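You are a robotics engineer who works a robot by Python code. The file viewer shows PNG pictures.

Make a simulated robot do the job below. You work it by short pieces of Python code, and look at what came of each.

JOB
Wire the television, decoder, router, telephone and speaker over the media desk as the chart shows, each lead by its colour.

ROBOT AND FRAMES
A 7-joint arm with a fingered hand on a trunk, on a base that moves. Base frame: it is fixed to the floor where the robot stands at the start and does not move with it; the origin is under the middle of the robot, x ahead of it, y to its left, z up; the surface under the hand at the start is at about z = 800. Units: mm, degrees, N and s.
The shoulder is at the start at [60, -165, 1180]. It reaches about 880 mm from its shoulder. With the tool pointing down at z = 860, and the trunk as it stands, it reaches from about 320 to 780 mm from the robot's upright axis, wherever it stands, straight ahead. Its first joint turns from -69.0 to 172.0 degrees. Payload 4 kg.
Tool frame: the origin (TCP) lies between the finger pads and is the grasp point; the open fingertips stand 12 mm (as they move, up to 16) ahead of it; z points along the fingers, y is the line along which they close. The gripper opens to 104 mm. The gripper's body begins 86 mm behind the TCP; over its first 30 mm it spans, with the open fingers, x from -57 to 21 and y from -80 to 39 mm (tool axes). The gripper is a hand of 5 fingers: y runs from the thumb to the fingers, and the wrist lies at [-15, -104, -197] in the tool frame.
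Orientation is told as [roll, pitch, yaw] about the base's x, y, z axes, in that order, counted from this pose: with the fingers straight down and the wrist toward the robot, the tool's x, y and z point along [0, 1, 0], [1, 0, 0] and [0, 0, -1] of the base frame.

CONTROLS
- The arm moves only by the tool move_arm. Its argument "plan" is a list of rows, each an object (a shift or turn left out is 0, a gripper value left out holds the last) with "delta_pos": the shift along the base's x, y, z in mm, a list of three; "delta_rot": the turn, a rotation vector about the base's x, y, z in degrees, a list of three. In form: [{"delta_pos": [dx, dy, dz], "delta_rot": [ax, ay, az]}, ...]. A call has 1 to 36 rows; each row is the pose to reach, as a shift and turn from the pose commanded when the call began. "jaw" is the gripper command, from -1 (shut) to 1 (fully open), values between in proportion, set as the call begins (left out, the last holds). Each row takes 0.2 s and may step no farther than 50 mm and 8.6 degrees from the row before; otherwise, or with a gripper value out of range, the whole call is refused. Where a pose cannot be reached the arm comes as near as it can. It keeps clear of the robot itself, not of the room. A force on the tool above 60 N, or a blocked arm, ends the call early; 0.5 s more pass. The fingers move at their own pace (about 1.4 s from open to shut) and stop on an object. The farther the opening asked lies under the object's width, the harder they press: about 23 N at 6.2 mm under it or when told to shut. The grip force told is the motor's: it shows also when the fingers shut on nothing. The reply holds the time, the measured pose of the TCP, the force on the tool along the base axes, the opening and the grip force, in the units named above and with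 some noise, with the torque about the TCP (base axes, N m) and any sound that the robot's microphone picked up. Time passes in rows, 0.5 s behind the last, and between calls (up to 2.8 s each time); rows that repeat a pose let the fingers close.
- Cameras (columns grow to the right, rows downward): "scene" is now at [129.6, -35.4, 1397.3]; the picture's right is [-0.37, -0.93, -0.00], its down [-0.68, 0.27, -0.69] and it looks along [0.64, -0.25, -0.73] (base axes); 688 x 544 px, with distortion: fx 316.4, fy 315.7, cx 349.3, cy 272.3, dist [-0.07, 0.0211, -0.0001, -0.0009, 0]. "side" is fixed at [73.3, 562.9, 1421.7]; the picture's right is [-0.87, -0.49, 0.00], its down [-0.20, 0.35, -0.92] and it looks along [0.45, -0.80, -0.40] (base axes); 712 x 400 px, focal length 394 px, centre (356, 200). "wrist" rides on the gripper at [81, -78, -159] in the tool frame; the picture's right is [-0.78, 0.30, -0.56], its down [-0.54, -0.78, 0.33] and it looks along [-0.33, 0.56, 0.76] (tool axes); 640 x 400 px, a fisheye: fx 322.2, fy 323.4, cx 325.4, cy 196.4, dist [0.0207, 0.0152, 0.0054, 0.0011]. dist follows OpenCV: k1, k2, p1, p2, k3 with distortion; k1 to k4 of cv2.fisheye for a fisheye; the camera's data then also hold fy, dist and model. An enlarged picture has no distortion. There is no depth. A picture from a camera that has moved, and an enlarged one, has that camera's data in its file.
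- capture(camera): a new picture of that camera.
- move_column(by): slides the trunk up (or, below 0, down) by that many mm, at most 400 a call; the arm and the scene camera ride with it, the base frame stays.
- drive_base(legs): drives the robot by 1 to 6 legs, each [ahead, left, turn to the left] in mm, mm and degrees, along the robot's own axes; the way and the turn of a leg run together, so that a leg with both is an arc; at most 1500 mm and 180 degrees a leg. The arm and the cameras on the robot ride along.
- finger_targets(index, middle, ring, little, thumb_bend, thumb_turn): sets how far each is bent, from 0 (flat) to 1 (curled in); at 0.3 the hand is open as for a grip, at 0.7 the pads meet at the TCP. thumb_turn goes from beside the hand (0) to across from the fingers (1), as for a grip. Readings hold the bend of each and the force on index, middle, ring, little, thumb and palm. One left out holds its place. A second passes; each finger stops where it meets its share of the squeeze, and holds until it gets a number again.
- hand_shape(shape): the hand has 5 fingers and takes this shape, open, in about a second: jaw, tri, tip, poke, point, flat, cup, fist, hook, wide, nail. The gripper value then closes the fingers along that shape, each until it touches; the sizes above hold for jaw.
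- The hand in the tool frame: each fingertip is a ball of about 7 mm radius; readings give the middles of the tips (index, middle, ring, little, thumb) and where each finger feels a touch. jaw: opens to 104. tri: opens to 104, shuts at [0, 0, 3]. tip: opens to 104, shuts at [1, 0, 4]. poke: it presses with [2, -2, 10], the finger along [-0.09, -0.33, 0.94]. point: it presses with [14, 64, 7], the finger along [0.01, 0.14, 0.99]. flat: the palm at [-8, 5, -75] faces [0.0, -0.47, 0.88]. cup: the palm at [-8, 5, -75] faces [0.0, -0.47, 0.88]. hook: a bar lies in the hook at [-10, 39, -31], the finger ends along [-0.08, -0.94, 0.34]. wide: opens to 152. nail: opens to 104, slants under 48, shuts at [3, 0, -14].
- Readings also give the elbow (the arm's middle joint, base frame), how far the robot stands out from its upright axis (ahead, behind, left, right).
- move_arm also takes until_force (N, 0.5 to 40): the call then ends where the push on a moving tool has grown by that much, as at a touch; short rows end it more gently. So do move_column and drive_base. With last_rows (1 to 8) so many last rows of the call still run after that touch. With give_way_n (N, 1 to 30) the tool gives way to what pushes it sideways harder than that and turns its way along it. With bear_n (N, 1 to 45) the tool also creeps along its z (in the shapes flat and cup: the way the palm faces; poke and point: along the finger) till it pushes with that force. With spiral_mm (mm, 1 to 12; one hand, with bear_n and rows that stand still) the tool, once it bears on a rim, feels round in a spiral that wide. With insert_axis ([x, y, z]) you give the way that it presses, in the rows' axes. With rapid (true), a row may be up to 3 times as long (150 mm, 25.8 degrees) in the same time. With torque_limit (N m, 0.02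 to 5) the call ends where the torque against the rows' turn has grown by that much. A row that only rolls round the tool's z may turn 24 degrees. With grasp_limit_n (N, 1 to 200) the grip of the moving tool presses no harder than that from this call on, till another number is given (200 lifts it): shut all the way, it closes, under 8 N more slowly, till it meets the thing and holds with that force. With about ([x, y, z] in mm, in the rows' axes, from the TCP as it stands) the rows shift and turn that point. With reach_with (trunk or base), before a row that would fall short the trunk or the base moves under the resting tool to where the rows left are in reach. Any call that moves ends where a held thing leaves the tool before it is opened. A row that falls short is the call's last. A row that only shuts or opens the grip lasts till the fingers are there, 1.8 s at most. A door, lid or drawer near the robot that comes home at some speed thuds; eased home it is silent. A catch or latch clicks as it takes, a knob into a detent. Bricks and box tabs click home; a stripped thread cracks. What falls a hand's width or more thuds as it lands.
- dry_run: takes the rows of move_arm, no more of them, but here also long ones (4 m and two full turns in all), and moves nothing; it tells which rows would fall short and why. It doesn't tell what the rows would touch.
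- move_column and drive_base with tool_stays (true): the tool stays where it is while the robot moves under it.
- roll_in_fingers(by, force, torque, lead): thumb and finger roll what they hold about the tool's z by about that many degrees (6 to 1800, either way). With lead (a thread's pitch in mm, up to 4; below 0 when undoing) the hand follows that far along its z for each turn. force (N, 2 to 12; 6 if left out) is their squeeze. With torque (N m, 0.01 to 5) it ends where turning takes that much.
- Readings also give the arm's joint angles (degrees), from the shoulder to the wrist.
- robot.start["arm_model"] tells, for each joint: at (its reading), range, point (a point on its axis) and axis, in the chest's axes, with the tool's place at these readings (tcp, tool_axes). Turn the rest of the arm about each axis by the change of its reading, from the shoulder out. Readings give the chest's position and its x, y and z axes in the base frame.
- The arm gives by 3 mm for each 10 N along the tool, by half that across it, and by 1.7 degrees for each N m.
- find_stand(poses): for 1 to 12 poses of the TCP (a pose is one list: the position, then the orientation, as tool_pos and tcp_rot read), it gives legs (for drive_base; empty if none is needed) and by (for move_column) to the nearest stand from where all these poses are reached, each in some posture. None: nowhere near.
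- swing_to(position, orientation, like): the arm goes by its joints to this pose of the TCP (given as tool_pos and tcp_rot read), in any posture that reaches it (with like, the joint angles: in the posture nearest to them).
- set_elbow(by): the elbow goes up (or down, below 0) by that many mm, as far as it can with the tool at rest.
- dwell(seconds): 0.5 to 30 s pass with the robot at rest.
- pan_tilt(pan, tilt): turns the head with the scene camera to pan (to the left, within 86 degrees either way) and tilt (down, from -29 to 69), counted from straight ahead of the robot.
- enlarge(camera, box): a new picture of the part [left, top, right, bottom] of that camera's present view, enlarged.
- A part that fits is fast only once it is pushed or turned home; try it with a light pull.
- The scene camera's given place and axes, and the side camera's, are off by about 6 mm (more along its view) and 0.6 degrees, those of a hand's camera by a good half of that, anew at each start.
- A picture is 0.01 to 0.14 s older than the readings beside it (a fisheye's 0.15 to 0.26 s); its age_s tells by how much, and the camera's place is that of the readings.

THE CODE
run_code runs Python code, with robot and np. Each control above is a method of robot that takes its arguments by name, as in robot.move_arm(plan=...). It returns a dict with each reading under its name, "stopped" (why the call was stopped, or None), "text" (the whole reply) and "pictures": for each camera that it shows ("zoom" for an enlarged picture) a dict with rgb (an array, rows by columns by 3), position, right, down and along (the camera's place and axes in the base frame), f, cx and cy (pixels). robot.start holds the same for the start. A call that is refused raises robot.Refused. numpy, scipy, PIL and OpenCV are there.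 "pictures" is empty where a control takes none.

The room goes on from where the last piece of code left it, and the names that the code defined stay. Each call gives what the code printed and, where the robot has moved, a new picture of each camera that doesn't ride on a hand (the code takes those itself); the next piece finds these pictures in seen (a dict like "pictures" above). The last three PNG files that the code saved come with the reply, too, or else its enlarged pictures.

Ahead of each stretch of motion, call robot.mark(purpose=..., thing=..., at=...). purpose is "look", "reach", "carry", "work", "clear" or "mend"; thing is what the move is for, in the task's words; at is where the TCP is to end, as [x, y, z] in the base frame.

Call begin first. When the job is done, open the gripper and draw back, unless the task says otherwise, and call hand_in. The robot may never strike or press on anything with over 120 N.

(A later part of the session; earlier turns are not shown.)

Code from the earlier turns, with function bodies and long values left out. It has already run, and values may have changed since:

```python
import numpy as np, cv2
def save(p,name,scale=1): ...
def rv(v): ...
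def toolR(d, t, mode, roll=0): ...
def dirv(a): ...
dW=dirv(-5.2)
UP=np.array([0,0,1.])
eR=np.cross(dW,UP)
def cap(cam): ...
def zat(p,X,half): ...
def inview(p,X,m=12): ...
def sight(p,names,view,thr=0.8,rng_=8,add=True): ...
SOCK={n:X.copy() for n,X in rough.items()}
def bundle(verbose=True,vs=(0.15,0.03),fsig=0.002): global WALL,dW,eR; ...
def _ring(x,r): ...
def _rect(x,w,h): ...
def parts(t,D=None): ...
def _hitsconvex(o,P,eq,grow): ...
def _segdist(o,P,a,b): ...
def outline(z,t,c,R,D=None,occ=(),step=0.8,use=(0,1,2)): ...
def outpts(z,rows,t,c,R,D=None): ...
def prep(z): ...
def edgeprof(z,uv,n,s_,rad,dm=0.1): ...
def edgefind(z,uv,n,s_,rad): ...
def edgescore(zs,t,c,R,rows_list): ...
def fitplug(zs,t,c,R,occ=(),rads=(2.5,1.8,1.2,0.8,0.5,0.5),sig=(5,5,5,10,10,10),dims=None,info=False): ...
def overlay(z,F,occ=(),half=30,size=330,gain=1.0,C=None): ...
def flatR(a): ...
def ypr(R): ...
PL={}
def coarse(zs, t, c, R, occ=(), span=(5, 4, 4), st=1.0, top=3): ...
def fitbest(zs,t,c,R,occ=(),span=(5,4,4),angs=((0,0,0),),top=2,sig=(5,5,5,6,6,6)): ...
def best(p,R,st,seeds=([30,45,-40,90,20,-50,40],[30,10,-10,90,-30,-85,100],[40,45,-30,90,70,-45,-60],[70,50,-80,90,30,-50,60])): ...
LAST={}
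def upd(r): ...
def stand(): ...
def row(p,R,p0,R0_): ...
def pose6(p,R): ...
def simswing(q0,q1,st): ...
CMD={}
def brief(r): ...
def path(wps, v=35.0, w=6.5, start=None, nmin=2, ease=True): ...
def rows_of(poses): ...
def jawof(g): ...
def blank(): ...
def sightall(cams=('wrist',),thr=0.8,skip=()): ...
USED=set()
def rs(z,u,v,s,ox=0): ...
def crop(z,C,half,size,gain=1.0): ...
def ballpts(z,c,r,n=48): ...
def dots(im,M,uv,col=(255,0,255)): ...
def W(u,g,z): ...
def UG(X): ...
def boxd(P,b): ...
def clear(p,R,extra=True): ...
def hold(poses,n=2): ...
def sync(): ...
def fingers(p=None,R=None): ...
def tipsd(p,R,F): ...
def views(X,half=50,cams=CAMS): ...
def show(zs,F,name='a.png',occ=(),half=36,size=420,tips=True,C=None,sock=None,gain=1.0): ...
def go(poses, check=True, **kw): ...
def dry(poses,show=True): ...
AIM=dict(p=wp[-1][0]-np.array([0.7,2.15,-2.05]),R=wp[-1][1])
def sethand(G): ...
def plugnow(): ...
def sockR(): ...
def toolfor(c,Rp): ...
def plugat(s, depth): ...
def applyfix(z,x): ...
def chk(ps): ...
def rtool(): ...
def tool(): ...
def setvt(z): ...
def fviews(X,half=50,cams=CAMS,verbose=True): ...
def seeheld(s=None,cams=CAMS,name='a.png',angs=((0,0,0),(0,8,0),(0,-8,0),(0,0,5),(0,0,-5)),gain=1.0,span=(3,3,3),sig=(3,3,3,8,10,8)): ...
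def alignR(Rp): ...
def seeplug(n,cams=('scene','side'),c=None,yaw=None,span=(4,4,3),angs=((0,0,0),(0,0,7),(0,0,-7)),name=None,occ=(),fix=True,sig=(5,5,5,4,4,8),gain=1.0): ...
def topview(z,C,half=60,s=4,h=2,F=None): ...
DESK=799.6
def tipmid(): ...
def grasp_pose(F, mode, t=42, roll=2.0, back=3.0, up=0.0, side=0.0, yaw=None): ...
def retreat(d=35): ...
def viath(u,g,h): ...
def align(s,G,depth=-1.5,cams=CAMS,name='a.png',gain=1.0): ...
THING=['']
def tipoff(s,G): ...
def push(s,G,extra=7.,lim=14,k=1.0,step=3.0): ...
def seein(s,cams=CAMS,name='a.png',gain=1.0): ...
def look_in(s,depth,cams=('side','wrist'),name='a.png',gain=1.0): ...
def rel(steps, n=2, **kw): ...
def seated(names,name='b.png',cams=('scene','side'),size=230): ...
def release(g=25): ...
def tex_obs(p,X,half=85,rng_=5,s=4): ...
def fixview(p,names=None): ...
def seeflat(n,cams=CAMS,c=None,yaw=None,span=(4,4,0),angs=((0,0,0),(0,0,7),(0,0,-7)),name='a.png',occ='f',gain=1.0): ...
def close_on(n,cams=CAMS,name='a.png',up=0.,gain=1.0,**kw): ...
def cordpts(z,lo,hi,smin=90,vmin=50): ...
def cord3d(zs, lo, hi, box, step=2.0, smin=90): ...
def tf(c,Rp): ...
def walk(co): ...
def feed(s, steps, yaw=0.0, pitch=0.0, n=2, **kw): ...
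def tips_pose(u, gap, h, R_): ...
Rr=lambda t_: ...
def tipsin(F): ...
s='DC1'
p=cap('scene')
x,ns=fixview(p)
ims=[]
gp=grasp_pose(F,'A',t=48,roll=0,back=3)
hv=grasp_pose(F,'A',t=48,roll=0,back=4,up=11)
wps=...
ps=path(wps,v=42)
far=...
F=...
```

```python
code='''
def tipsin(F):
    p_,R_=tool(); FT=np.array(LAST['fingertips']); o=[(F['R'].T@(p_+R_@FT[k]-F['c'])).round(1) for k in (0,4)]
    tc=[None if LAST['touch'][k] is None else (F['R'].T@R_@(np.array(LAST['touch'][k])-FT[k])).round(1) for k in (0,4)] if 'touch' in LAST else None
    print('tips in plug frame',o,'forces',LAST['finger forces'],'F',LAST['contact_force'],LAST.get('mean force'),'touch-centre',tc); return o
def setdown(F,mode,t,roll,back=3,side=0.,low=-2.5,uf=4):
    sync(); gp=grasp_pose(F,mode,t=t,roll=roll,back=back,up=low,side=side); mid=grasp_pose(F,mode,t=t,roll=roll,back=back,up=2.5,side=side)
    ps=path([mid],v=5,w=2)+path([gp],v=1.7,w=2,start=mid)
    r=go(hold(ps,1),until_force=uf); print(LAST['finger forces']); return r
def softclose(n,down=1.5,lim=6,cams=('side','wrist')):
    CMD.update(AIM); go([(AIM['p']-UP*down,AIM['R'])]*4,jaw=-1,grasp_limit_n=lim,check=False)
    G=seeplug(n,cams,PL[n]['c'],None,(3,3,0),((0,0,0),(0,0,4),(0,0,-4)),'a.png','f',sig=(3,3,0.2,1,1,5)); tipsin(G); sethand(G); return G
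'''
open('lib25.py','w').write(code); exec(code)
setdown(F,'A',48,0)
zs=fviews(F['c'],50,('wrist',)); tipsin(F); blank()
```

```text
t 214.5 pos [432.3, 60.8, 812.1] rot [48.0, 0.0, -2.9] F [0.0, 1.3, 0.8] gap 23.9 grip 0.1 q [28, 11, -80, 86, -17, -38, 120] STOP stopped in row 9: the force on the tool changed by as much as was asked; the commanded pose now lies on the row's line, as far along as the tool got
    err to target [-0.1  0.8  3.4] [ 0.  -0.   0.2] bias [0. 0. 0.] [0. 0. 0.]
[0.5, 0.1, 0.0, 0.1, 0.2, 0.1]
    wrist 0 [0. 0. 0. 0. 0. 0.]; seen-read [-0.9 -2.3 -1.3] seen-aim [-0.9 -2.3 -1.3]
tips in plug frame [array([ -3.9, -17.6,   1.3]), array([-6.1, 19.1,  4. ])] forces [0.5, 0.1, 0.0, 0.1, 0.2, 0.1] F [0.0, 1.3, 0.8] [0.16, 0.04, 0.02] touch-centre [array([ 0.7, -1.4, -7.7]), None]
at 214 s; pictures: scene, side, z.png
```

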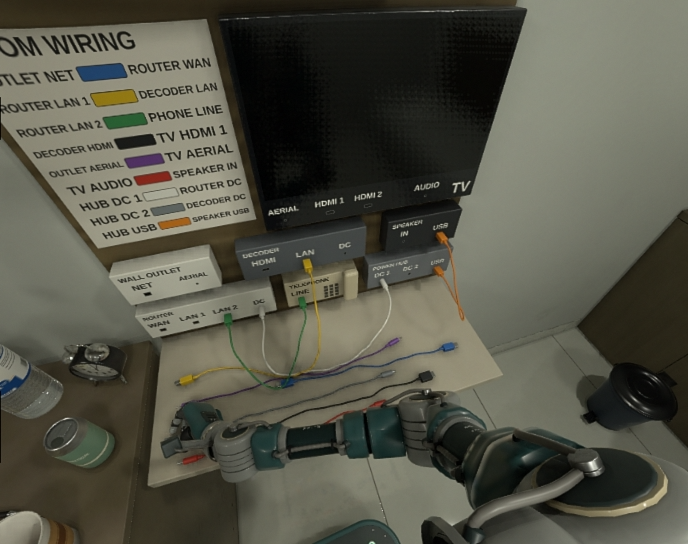

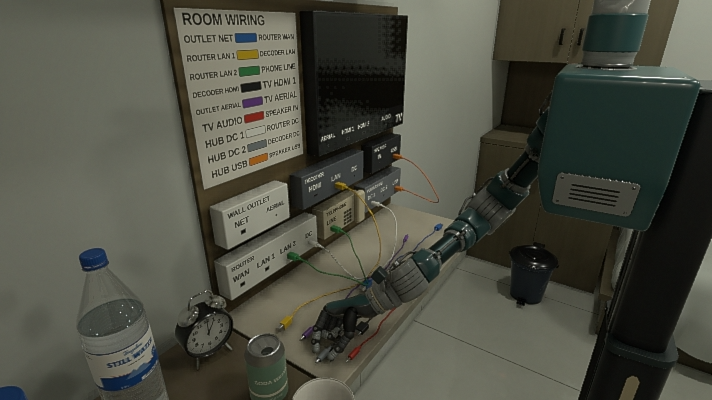

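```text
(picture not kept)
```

```python
code='''
def softclose(n,mode,down=2.5,roll=0.,lim=6,cams=('side','wrist'),gain=1.0):
    CMD.update(AIM); Q=rv(PL[n]['R'][:,0]*(roll if mode=='A' else -roll)); piv=AIM['p']+AIM['R']@np.array([0,0,3.4])
    tg=(piv+Q@(AIM['p']-piv)-UP*down,Q@AIM['R'])
    go([tg]*5,jaw=-1,grasp_limit_n=lim,check=False)
    G=seeplug(n,cams,PL[n]['c'],None,(3,3,0),((0,0,0),(0,0,4),(0,0,-4)),'a.png','f',sig=(3,3,0.2,1,1,5),gain=gain); tipsin(G); sethand(G); return G
'''
open('lib25.py','a').write(code); exec(code)
robot.mark(purpose='carry',thing='grey lead, plug to hub DC 2',at=(SOCK['DC2']-dW*38).round().tolist())
G=softclose('greyL','A',down=3.0,roll=-2.5)
```

```text
t 215.9 pos [431.5, 61.6, 810.5] rot [48.5, -2.1, -2.9] F [-0.1, 0.8, 4.3] gap 5.8 grip 6.4 q [27, 11, -79, 86, -21, -37, 121]  
    err to target [-0.7  0.8  1.4] [0.5 0.4 0. ] bias [-0.7  0.8  1.4] [0.5 0.4 0. ]
    side 6 [ 0.03 -0.01  0.05 -0.   -0.   -0.  ];    wrist 0 [0. 0. 0. 0. 0. 0.]; seen-read [ 0.6 -1.2 -2.2] seen-aim [-0.1 -0.4 -0.8]
greyL u,gap,z [-102.   229.   806.2] ypr [86.8  1.   0. ] desk 799.7 [0.65, 0.83] sd [0.1  0.12 0.16 0.01 0.59 0.44]
tips in plug frame [array([ -2.2, -11.4,  -0.2]), array([-1.3,  9.5,  2.1])] forces [6.6, 0.0, 0.0, 0.4, 8.1, 0.1] F [-0.1, 0.8, 4.3] [-1.28, -0.56, 4.97] touch-centre [array([ 0.4,  4.7, -0.4]), array([ 0.3, -2.6, -4.4])]
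at 216 s; pictures: scene, side, a.png
```

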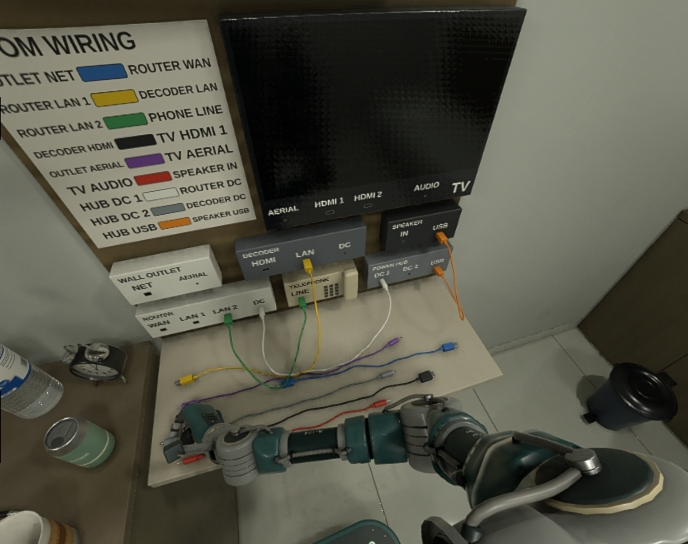

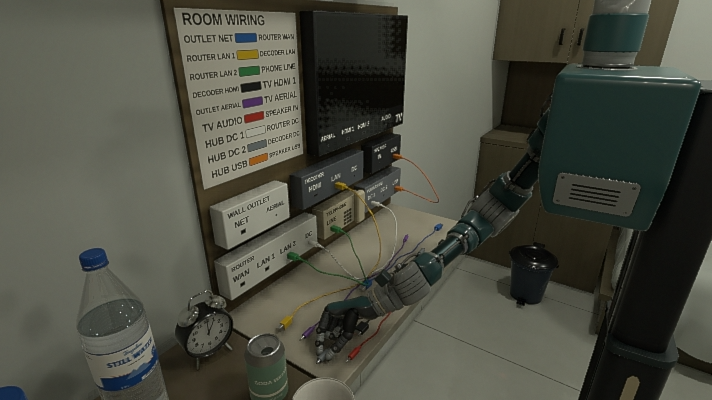

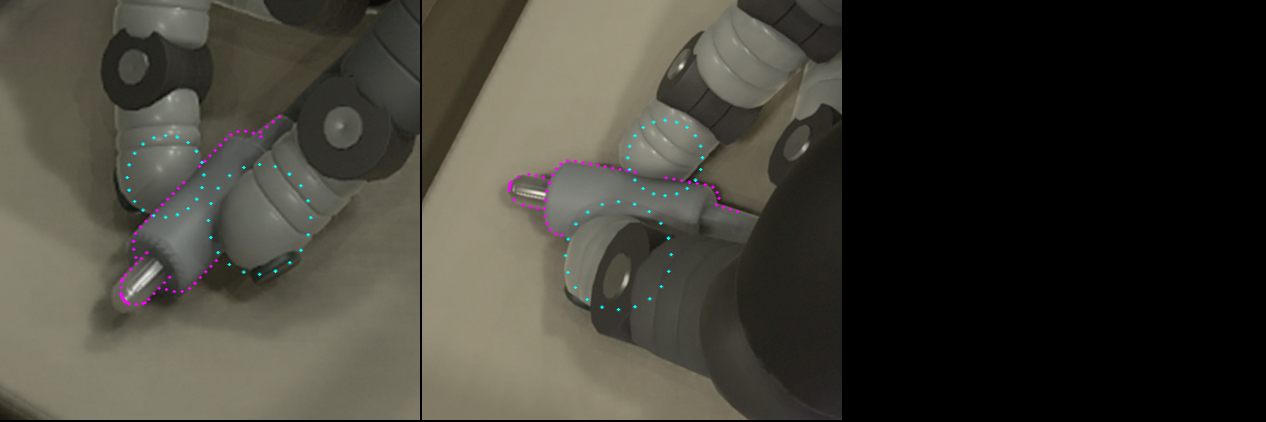

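```python
c,Rp=plugnow(); CMD.update(AIM); s='DC2'
wp=[toolfor(c+UP*16,Rp),toolfor(W(-60,225,890),flatR(84)),toolfor(W(150,225,1000),flatR(62)),toolfor(W(380,195,1000),flatR(28)),toolfor(W(505,105,920),flatR(2)),toolfor(SOCK[s]-dW*55+UP*4,sockR()),toolfor(plugat(s,-10),sockR())]
ps=path(wp,v=38); chk(ps)
go(hold(ps,2)); G=seeheld(s); tipsin(G)
```

```text
rows 24 min clearance (33.0, 'plugHUSB') desk 22.8
dry: 26 would fall short: row 13, 14, 15 (row 13: joint 4 at its end (1 is at the shoulder); short by 12.0 mm and 2.0 degrees; another posture of the arm reaches the last pose; with reach_with the robot looks for a place from which the rows are in reach)
Traceback (most recent call last):
  File "code135", line 4, in <module>
    go(hold(ps,2)); G=seeheld(s); tipsin(G)
    ~~^^^^^^^^^^^^
RuntimeError: would fall short
at 216 s; pictures: scene, side
```

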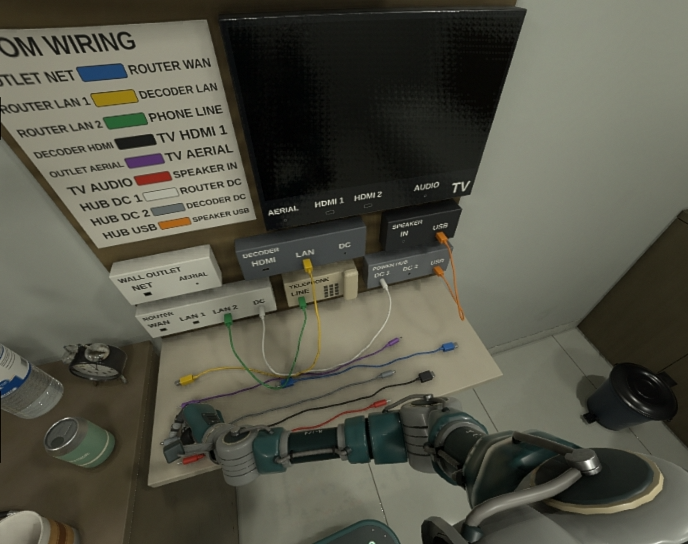

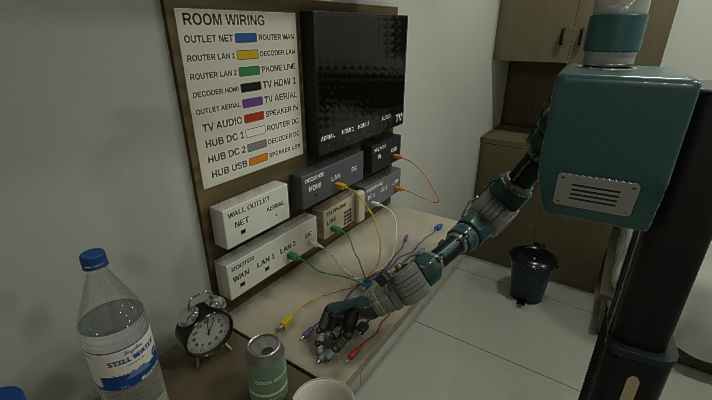

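```python
def flatP(a,dn): return flatR(a)@rv([0,dn,0])
wp=[toolfor(c+UP*16,Rp),toolfor(W(-60,225,885),flatR(84)),toolfor(W(150,218,975),flatP(65,10)),toolfor(W(380,185,970),flatP(28,12)),toolfor(W(505,105,915),flatP(2,3)),toolfor(SOCK[s]-dW*55+UP*3,sockR()),toolfor(plugat(s,-10),sockR())]
ps=path(wp,v=38); chk(ps)
go(hold(ps,2)); G=seeheld(s); tipsin(G)
```

```text
rows 23 min clearance (33.0, 'plugHUSB') desk 23.0
t 221.8 pos [568.3, -574.6, 890.7] rot [47.6, -2.0, -94.6] F [-0.8, -0.6, 0.2] gap 3.2 grip 3.0 q [21, 53, -46, 96, -8, -78, 158]  
    err to target [ 1.3 -1.2 -0.8] [ 0.2 -0.2  0. ] bias [ 1.3 -1.2 -0.8] [ 0.2 -0.2  0. ]
    scene 5 [-0.02  0.05  0.06 -0.01 -0.   -0.02];    side 6 [ 0.02  0.03  0.01  0.   -0.    0.01];    wrist 21 [-0.18  1.07 -2.11 -0.02 -0.07  0.05]; seen-read [-1.4  1.8 -0.9] seen-aim [-0.1  0.6 -1.7]
plug [521.6  32.  884.8] moved in hand [ 1.1 -0.6 -2.9] [ 0.1 -1.7 -1.3] q [0.22, 0.8, 0.88] sd [0.1  0.14 0.14 0.01 0.42 0.48]
tip to socket (right, gap, up) [ 0.51  9.05 -3.75] yaw,pitch,roll [-1.3  2.   0.2]
tips in plug frame [array([ -2.5, -11. ,   3.2]), array([-3.5, 10.4,  4.2])] forces [3.6, 0.1, 0.0, 0.0, 3.4, 0.0] F [-0.8, -0.6, 0.2] [-0.05, -0.06, -0.1] touch-centre [array([ 0.6,  4.3, -1.9]), array([-0.5, -4.7, -2.4])]
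at 222 s; pictures: scene, side, a.png
```

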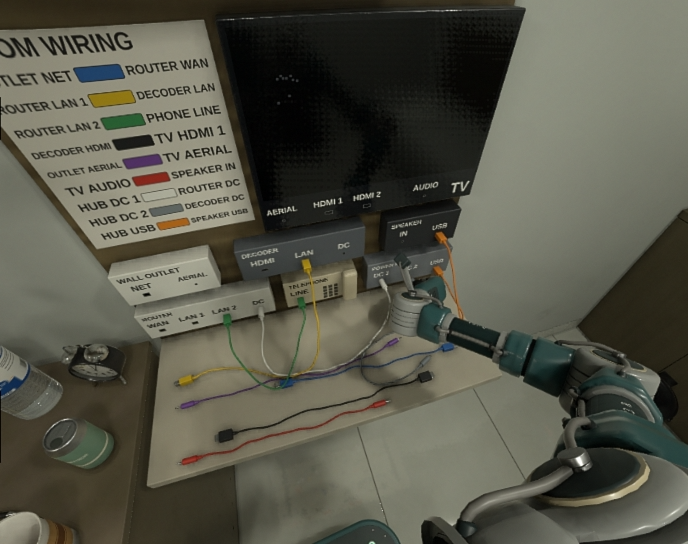

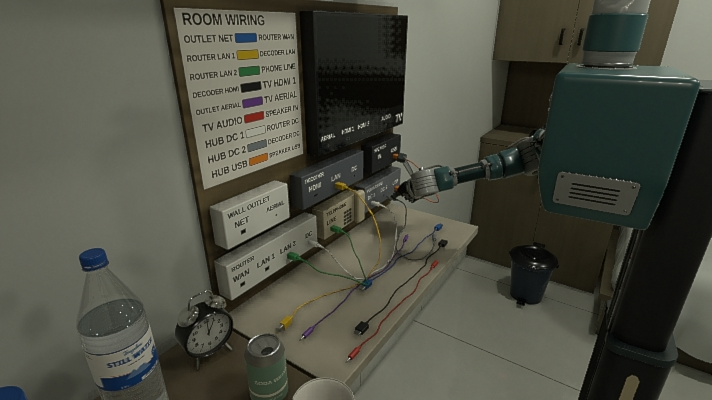

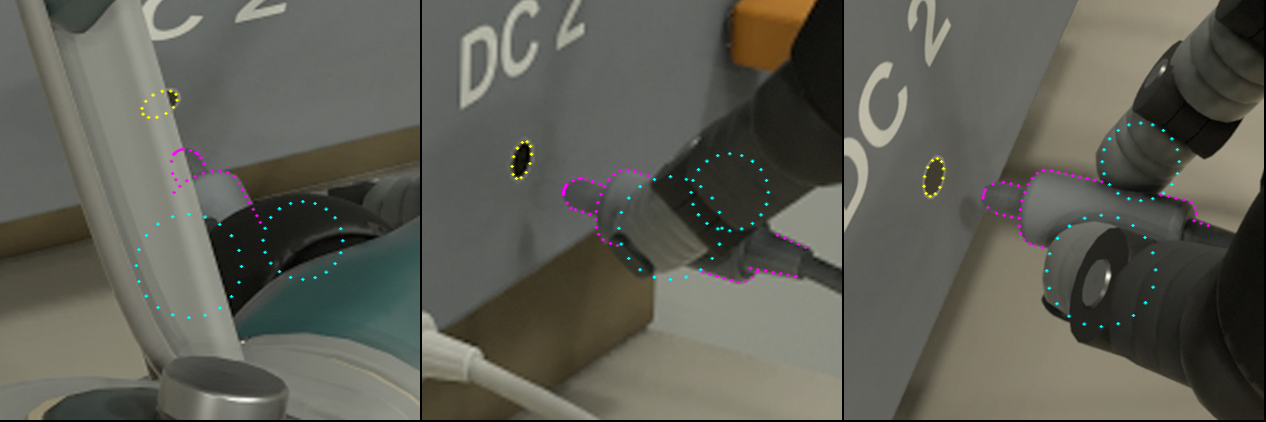

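```python
robot.mark(purpose='work',thing='grey lead, plug into hub DC 2',at=(AIM['p']+dW*18+UP*4).round().tolist())
r=feed(s,[(2.5,-0.4,3.0),(5.5,-0.5,4.1),(8.7,-0.5,4.2),(12,-0.5,4.2),(15,-0.5,4.2)],yaw=1.0,pitch=-1.5,n=2)
look_in(s,4.5); print(LAST['touch'])
```

```text
t 223.8 pos [580.3, -575.3, 897.7] rot [46.2, -1.9, -93.6] F [-2.9, -0.1, -0.5] gap 3.7 grip 6.0 q [23, 52, -46, 95, -6, -77, 154]  
    err to target [-1.7 -0.5  1. ] [ 0.3 -0.3 -0. ] bias [-1.7 -0.5  1. ] [ 0.3 -0.3 -0. ]
F(in,right,up) [-3.5  0.1 -0.1] [5.6, 0.0, 0.1, 0.0, 5.2, 0.0] [0.9, 7.8, 5.5] [0.6, -12.3, 3.3]
    side 5 [ 0.02  0.02  0.01  0.   -0.    0.01];    wrist 21 [-0.16  1.47 -1.74  0.02  0.02 -0.02]; seen-read [-1.   1.7 -1.9] seen-aim [-2.7  1.3 -0.9]
tip [ 0.3 -1.6 -0. ] ypr [-0.2  0.7 -0. ] [0.64, 0.82] pinch [-1.7  0.4  4.2]
[[-0.3, 4.2, 6.4], None, None, None, [0.1, -7.2, 5.5]]
at 224 s; pictures: scene, side, a.png
```

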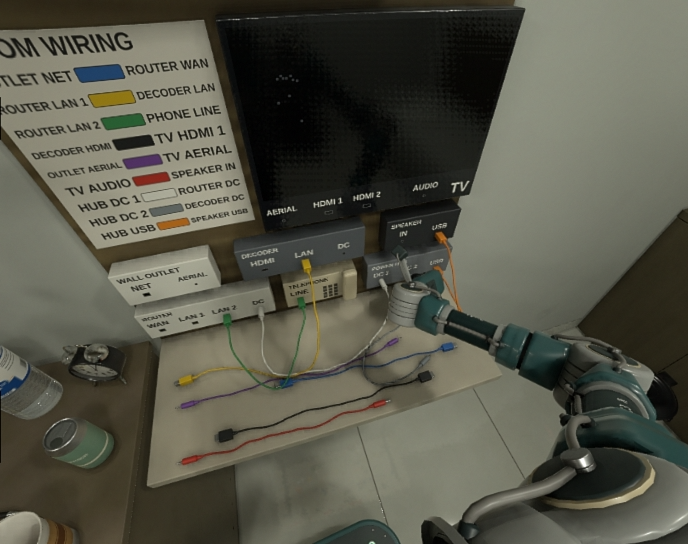

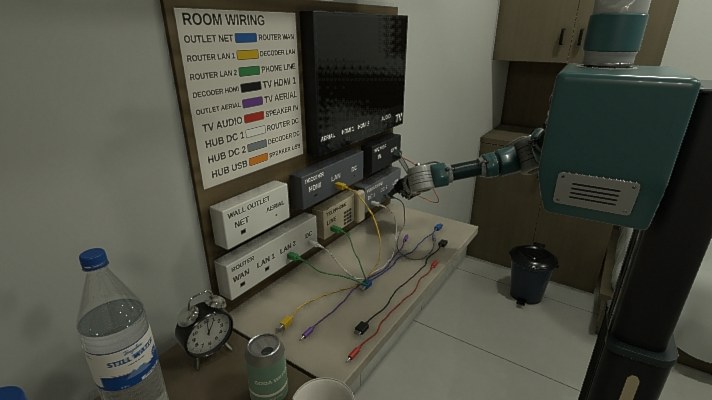

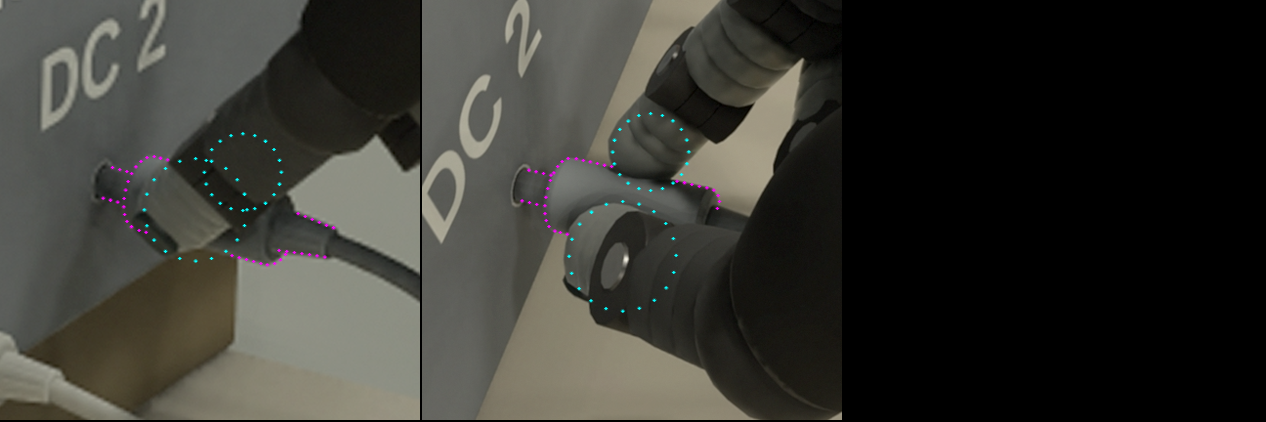

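```python
G=seeheld(s,cams=('side','wrist'),angs=((0,0,0),),span=(2,2,2),sig=(1,1,1,2,2,2)); sethand(G); c,Rp=plugnow()
CMD.update(p=AIM['p'].copy(),R=AIM['R']); off=tool()[0]-AIM['p']-dW*(-2.0)
Rq=flatP(-4.75,-2)@rv([ypr(Rp)[2],0,0])
wp=[(AIM['p']-dW*9,AIM['R']),toolfor(W(522,42,865),Rp),toolfor(W(522,48,810.5),Rq)]
wp[2]=(wp[2][0]-off*np.array([0,0,1]),wp[2][1])
ps=path(wp,v=26); chk(ps); print([UG(a[0]).round() for a in ps])
robot.mark(purpose='mend',thing='grey lead, plug (seat it in the pinch again)',at=(ps[-1][0]-UP*6).round().tolist())
go(hold(ps,2)); G=seeheld(cams=('side','wrist')); tipsin(G)
```

```text
side 5 [ 0.02  0.03  0.01  0.   -0.    0.01];    wrist 21 [-0.16  1.47 -1.74  0.02  0.02 -0.02]; seen-read [-1.   1.7 -1.9] seen-aim [-2.7  1.3 -0.9]
plug [518.8  24.  894.8] moved in hand [-3.2  1.9  1.1] [-0.   1.8 -3. ] q [0.34, 0.71] sd [0.15 0.17 0.24 0.01 0.72 0.54]
tip to socket (right, gap, up) [-2.03  1.09  4.21] yaw,pitch,roll [-2. -3. -0.]
rows 6 min clearance (31.4, 'plugHUSB') desk 4.5
[array([525.,  35., 896.]), array([526.,  43., 877.]), array([527.,  47., 855.]), array([527.,  50., 834.]), array([527.,  51., 819.]), array([527.,  51., 812.])]
t 224.9 pos [563.0, -576.6, 875.7] rot [46.2, -2.0, -93.6] F [-0.1, -0.7, -0.1] gap 0.0 grip 3.7 q [19, 52, -45, 95, -9, -76, 156] STOP stopped in row 4: the held thing left the tool; the commanded pose is now the measured one
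    err to target [ 7.8 -1.7 63.5] [ 0.7  5.  -2. ] bias [0. 0. 0.] [0. 0. 0.]
    side 6 [ 0.02  0.03  0.01  0.   -0.    0.01];    wrist 19 [-0.41  0.86 -0.67  0.11  0.04  0.04]; seen-read [-1.   2.6 -1.3] seen-aim [-1.   2.6 -1.3]
plug [520.1  44.6 872. ] moved in hand [-3.4  0.5 -1.5] [ 0.2 -4.1  8. ] q [0.27, 0.23] sd [0.26 0.28 0.29 0.01 1.55 1.71]
tips in plug frame [array([  3.8, -11.2,   1.3]), array([ 4.1,  2.5, -0.5])] forces [0.0, 0.0, 0.0, 0.0, 0.0, 0.1] F [-0.1, -0.7, -0.1] [-3.48, 0.16, -0.07] touch-centre [array([ 0.2,  0.9, -3.4]), array([ 0.6, -1.3, -1.2])]
at 226 s; pictures: scene, side, a.png
```

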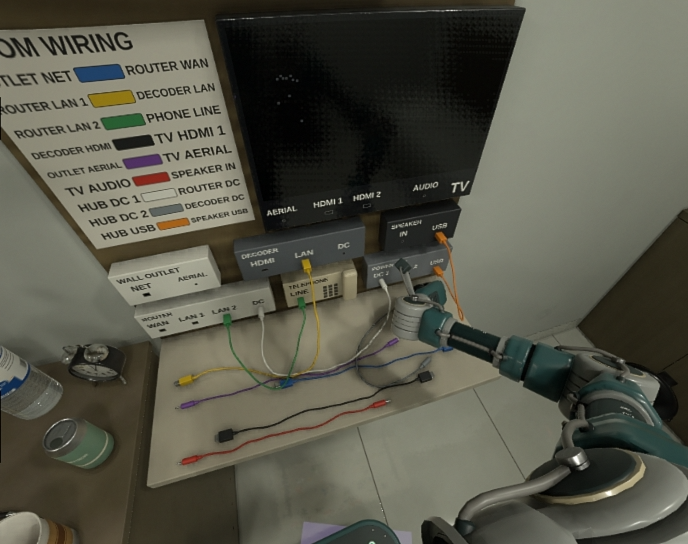

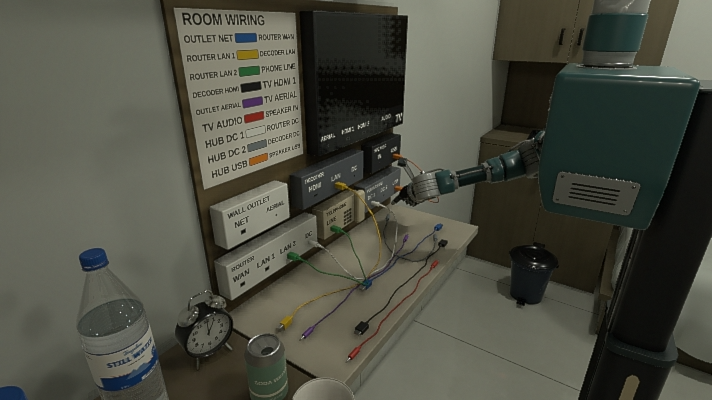

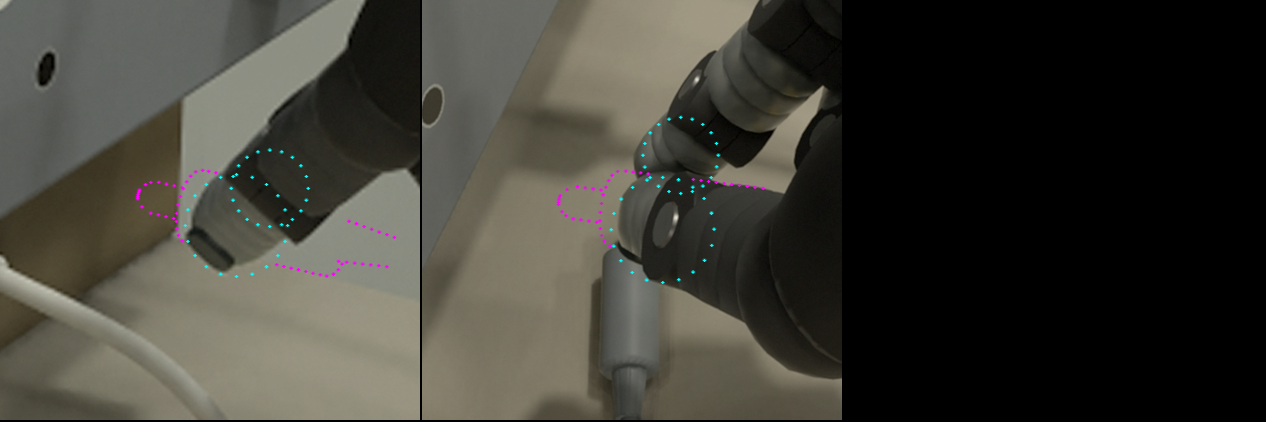

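```python
zs=fviews(W(480,120,803),170); save(np.hstack([topview(z,W(480,125,803),140,2.2) for z in zs]),'b.png')
print(LAST['text'])
```

```text
scene 5 [-0.02  0.05  0.07 -0.01 -0.   -0.02];    side 6 [ 0.02  0.03  0.01  0.   -0.    0.01];    wrist 19 [-0.41  0.85 -0.66  0.11  0.04  0.03]; seen-read [-1.   2.6 -1.3] seen-aim [-1.   2.6 -1.3]
time: 224.9
tool_pos: [563.0, -576.6, 875.7]
tcp_rot: [46.2, -2.0, -93.6]
contact_force: [-0.1, -0.7, -0.1]
ft_torque: [-0.02, -0.01, -0.03]
finger_gap: 0.0
finger_force: 3.7
shape: tip
bend: [0.68, 0.93, 0.95, 0.96, 0.7, 1.0]
finger forces: [0.0, 0.0, 0.0, 0.0, 0.0, 0.1]
fingertips: [[2.0, 5.3, 3.9], [-8.6, -4.4, -47.0], [-25.4, -7.0, -56.4], [-36.6, -8.0, -61.6], [0.5, -8.4, 4.1]]
joint angles: [19.2, 51.9, -45.2, 95.1, -8.7, -75.8, 156.2]
elbow: [146.0, -600.3, 1087.8]
joints allow a turn about the tool's z of: [210.0, -190.0]
trunk travel left (down, up): [-788.0, 122.0]
robot x, y, heading: [-0.8, -173.1, -0.4]
stands out: [580.0, 240.0, 240.0, 507.0]
chest position: [2.9, -180.3, 1293.8]
chest axes: [[1.0, -0.0029, -0.0017], [0.0029, 1.0, 0.0033], [0.0017, -0.0033, 1.0]]
head pan, tilt: [-21.6, 46.6]
stopped in row 4: the held thing left the tool; the commanded pose is now the measured one
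at 226 s; pictures: b.png
```

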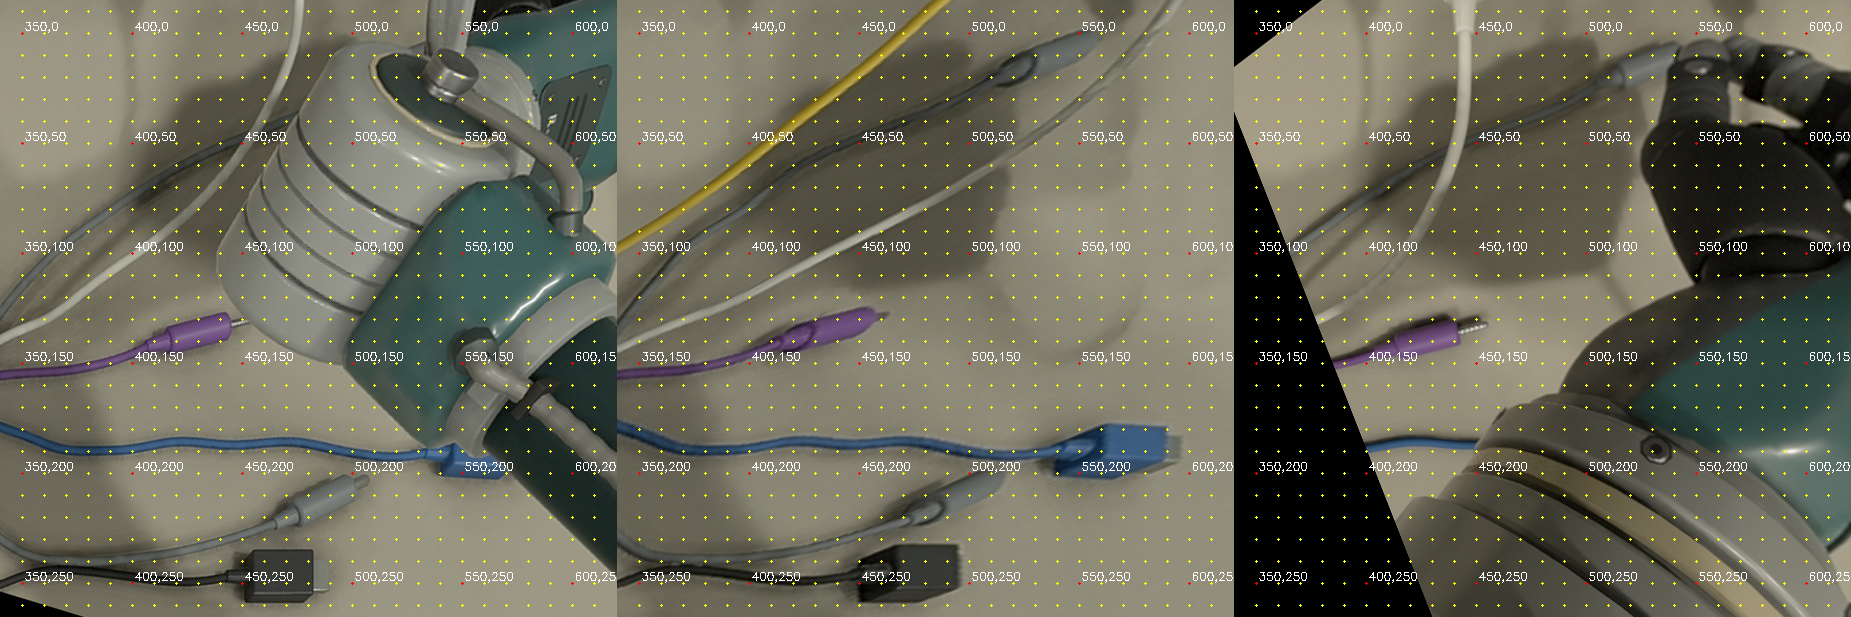

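```python
F=seeflat('greyL',cams=('side','wrist'),c=W(523,16,806),yaw=-72,span=(8,6,0),angs=((0,0,0),(0,0,8),(0,0,-8)))
F2=seeflat('greyR',cams=('scene','side'),c=W(484,213,806),yaw=-68,span=(6,6,0),occ=(),name='c.png')
C=W(380,110,850); zs=fviews(C,170,('scene','side'))
for yw in (-4.75,5,15):
    R_=toolR(dirv(yw),46,'A',0)
    print(yw,[clear(*tips_pose(522,g_,h_,R_)) for g_,h_ in ((20,16),(5,15),(-2,10),(-2,0))])
save(np.hstack([cv2.resize(z['rgb'],None,fx=640/z['rgb'].shape[0],fy=640/z['rgb'].shape[0]) for z in zs]),'b.png')
```

```text
side 6 [ 0.02  0.03  0.01  0.   -0.    0.01];    wrist 19 [-0.41  0.85 -0.66  0.11  0.04  0.03]; seen-read [-1.   2.6 -1.3] seen-aim [-1.   2.6 -1.3]
greyL u,gap,z [525.9  16.6 806.1] ypr [-74.4  -0.8  -0. ] desk 799.6 [0.83, 0.91] sd [0.21 0.05 0.1  0.01 0.52 0.29]
   tips in plug frame [array([ -4.4, -23.3,  67.2]), array([-17.5, -19.7,  65.2])] clear (32.6, 'plugHUSB', 72.0)
    scene 5 [-0.02  0.05  0.07 -0.01 -0.   -0.02];    side 6 [ 0.02  0.03  0.01  0.   -0.    0.01]; seen-read [-1.   2.6 -1.3] seen-aim [-1.   2.6 -1.3]
greyR u,gap,z [484.3 214.7 806.1] ypr [-69.1  -0.1  -0. ] desk 799.6 [0.87, 0.82] sd [0.12 0.04 0.09 0.01 0.43 0.21]
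    scene 5 [-0.02  0.05  0.07 -0.01 -0.   -0.02];    side 6 [ 0.02  0.03  0.01  0.   -0.    0.01]; seen-read [-1.   2.6 -1.3] seen-aim [-1.   2.6 -1.3]
-4.75 [(33.8, 'plugHUSB', 24.9), (23.8, 'hub', 23.9), (20.5, 'hub', 18.9), (25.6, 'hub', 8.9)]
5 [(26.6, 'plugHUSB', 24.9), (18.2, 'hub', 23.9), (15.7, 'hub', 18.9), (20.7, 'hub', 8.9)]
15 [(19.8, 'plugHUSB', 24.9), (12.4, 'hub', 23.9), (9.3, 'hub', 18.9), (15.6, 'hub', 8.9)]
at 226 s; pictures: a.png, c.png, b.png
```

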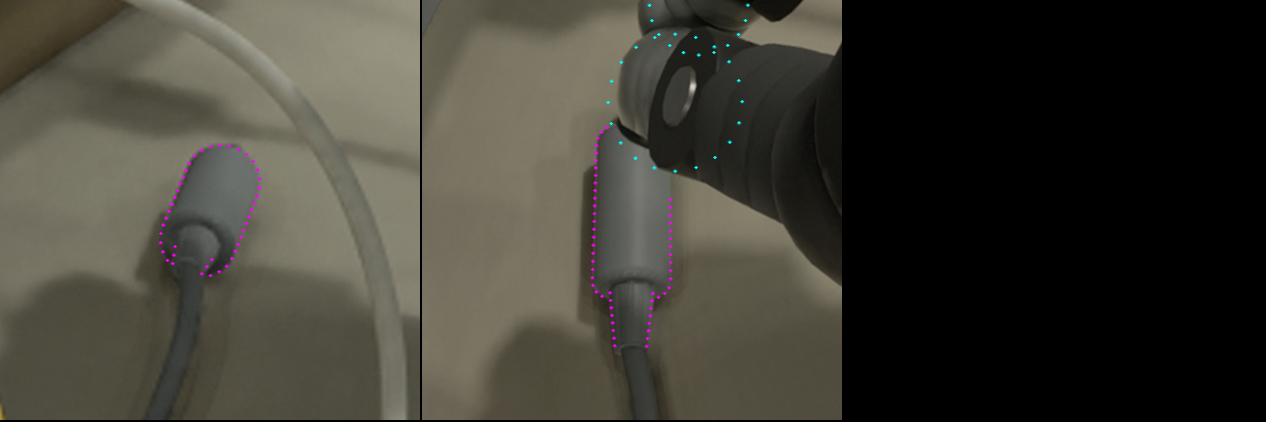

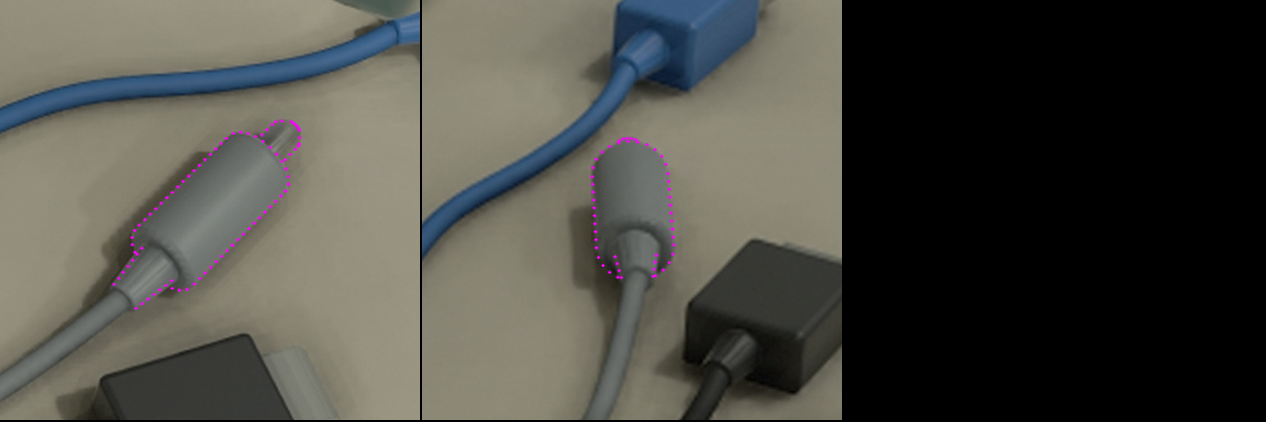

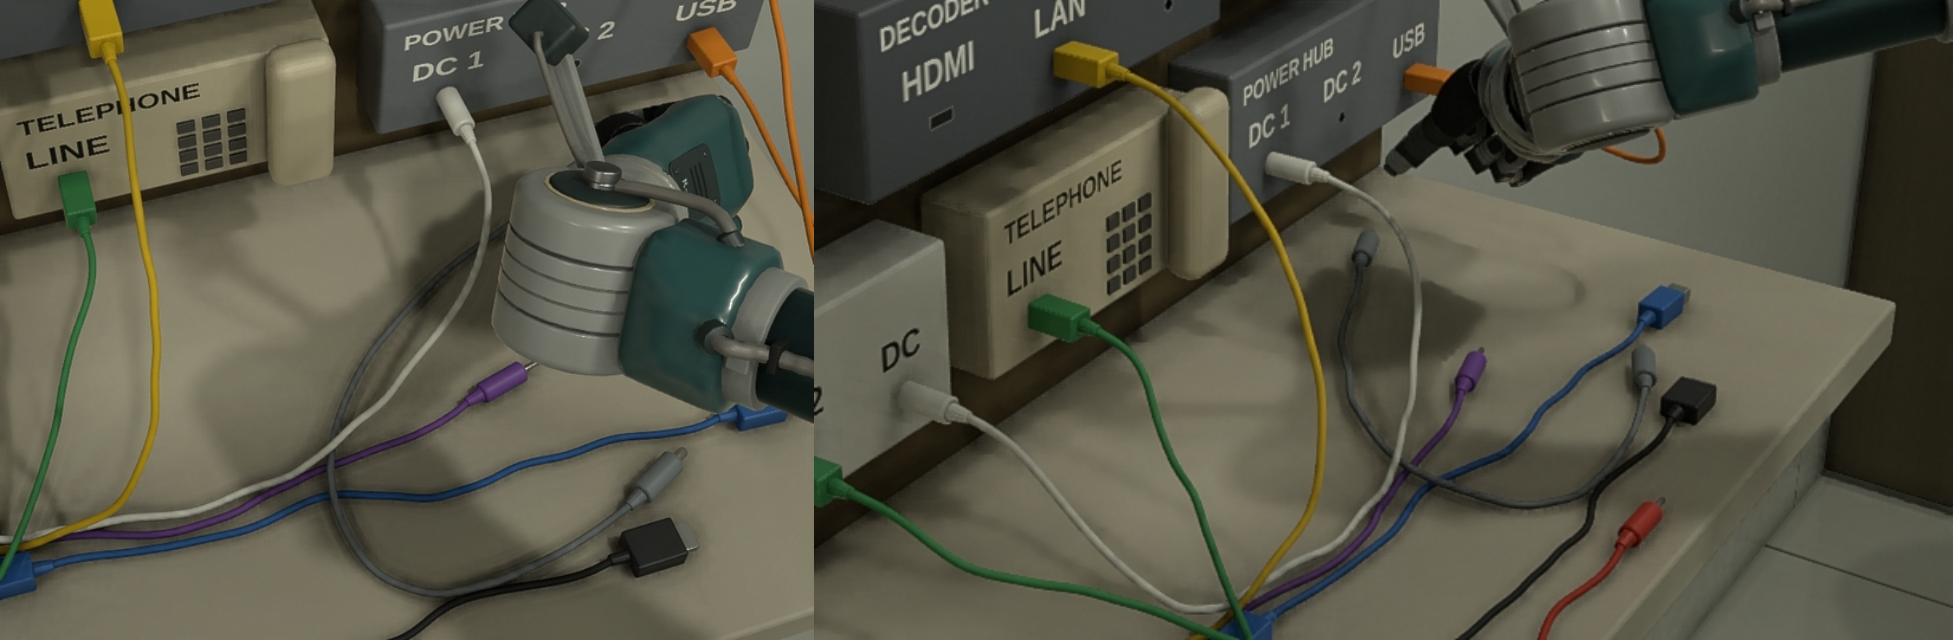

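```python
sync(); F=PL['greyL']
Ra=lambda yw,t_: toolR(dirv(yw),t_,'A',0)
def behind(d,h,R_):
    X=F['c']+dirv(12)*d-F['R'][:,0]*1; u_,g_,_=UG(X); return tips_pose(u_,g_,h,R_)
wps=[behind(0,22,Ra(8,46)),behind(16,13,Ra(12,46)),behind(23,6,Ra(12,46)),behind(23,2.5,Ra(12,46))]
ps=path(wps,v=16,w=4); chk(ps)
robot.mark(purpose='mend',thing='grey lead, dropped plug (rake it into the open)',at=tips_pose(548,100,2,Ra(0,36))[0].round().tolist())
go(hold(ps,2),jaw=jawof(10))
F=seeflat('greyL',cams=('side','wrist'))
```

```text
rows 7 min clearance (10.3, 'hub') desk 11.4
t 227.7 pos [609.1, -574.0, 814.9] rot [46.1, 0.1, -77.9] F [0.0, -0.1, -0.1] gap 9.5 grip 0.0 q [22, 49, -49, 78, -11, -49, 153]  
    err to target [ 0.1 -1.6  1.1] [ 0.1 -0.1  0.1] bias [-0.9  0.9 -0.2] [ 0.  -0.1  0.1]
    side 6 [ 0.02  0.03  0.01  0.   -0.    0.01];    wrist 17 [ 0.13  0.19 -1.58  0.05  0.   -0.05]; seen-read [-1.   1.7 -0.7] seen-aim [-1.9  2.6 -0.9]
greyL u,gap,z [526.6  16.2 806.1] ypr [-74.4   0.2   0. ] desk 799.6 [0.75, 0.81] sd [0.49 0.08 0.12 0.01 0.88 0.49]
   tips in plug frame [array([12.4, 21.3,  6.5]), array([-12.8,  22.1,   5.7])] clear (13.5, 'hub', 11.8)
at 228 s; pictures: scene, side, a.png
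```

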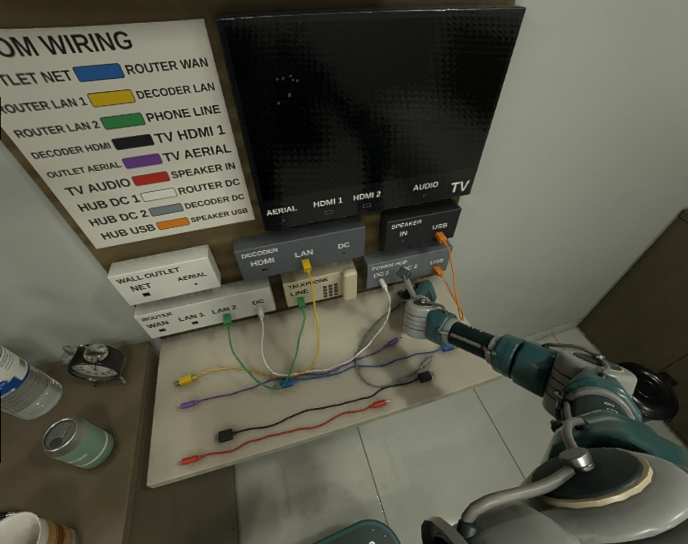

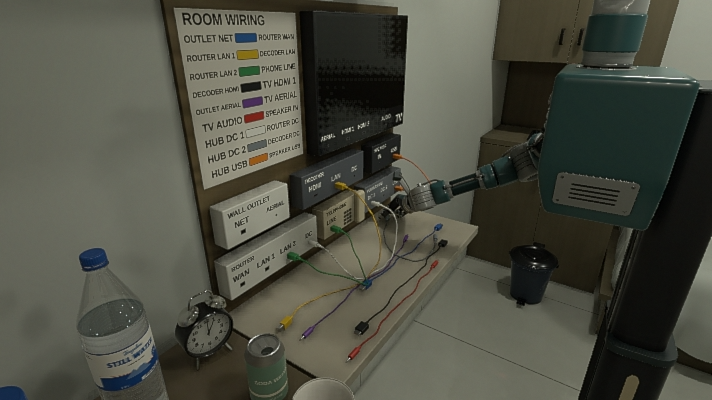

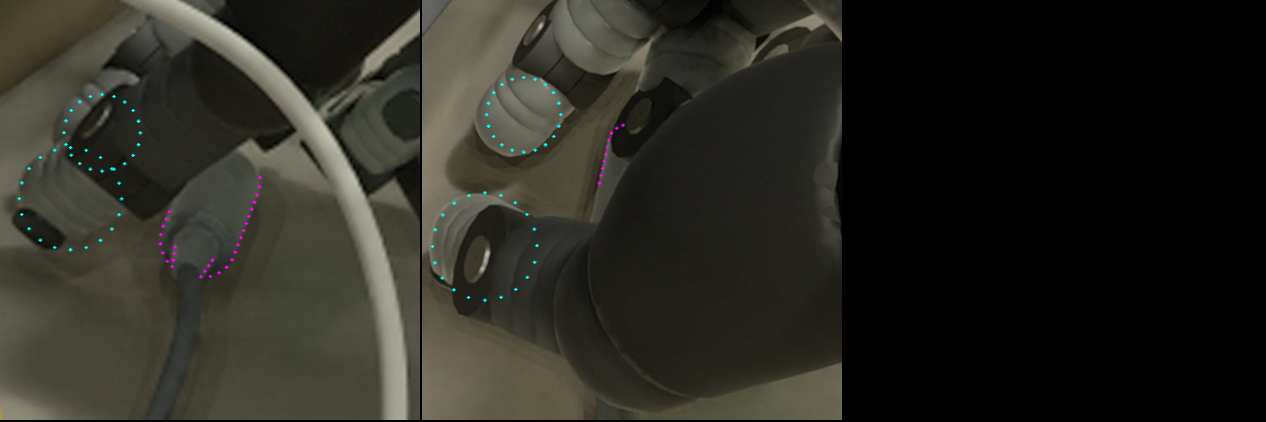

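```python
sync()
wps=[tips_pose(521,4,1.2,Ra(12,45)),tips_pose(538,50,1.0,Ra(5,39)),tips_pose(547,100,1.0,Ra(-4,35))]
ps=path(wps,v=11,w=3); chk(ps)
go(hold(ps,2),jaw=jawof(3))
zs=fviews(W(550,110,803),90); save(np.hstack([topview(z,W(545,110,803),70,3) for z in zs]),'b.png'); print(LAST['finger forces'])
```

```text
rows 12 min clearance (17.4, 'hub') desk 11.2
t 230.5 pos [502.6, -593.1, 814.5] rot [35.2, 0.5, -93.5] F [0.8, -0.1, 0.5] gap 2.5 grip 0.1 q [15, 56, -48, 94, 0, -74, 155]  
    err to target [ 0.5 -1.6  1.8] [ 0.5 -0.2  0.5] bias [-1.4  1.   1. ] [ 0.2 -0.3  0.5]
    scene 6 [-0.02  0.04  0.04 -0.01 -0.01 -0.01];    side 6 [ 0.02  0.03  0.01  0.   -0.    0.01];    wrist 10 [-0.34  0.   -0.97  0.02 -0.01 -0.04]; seen-read [-0.3  1.7 -1.1] seen-aim [-1.7  2.7 -0.1]
[0.1, 0.0, 0.0, 0.0, 0.0, 0.0]
at 231 s; pictures: scene, side, b.png
```

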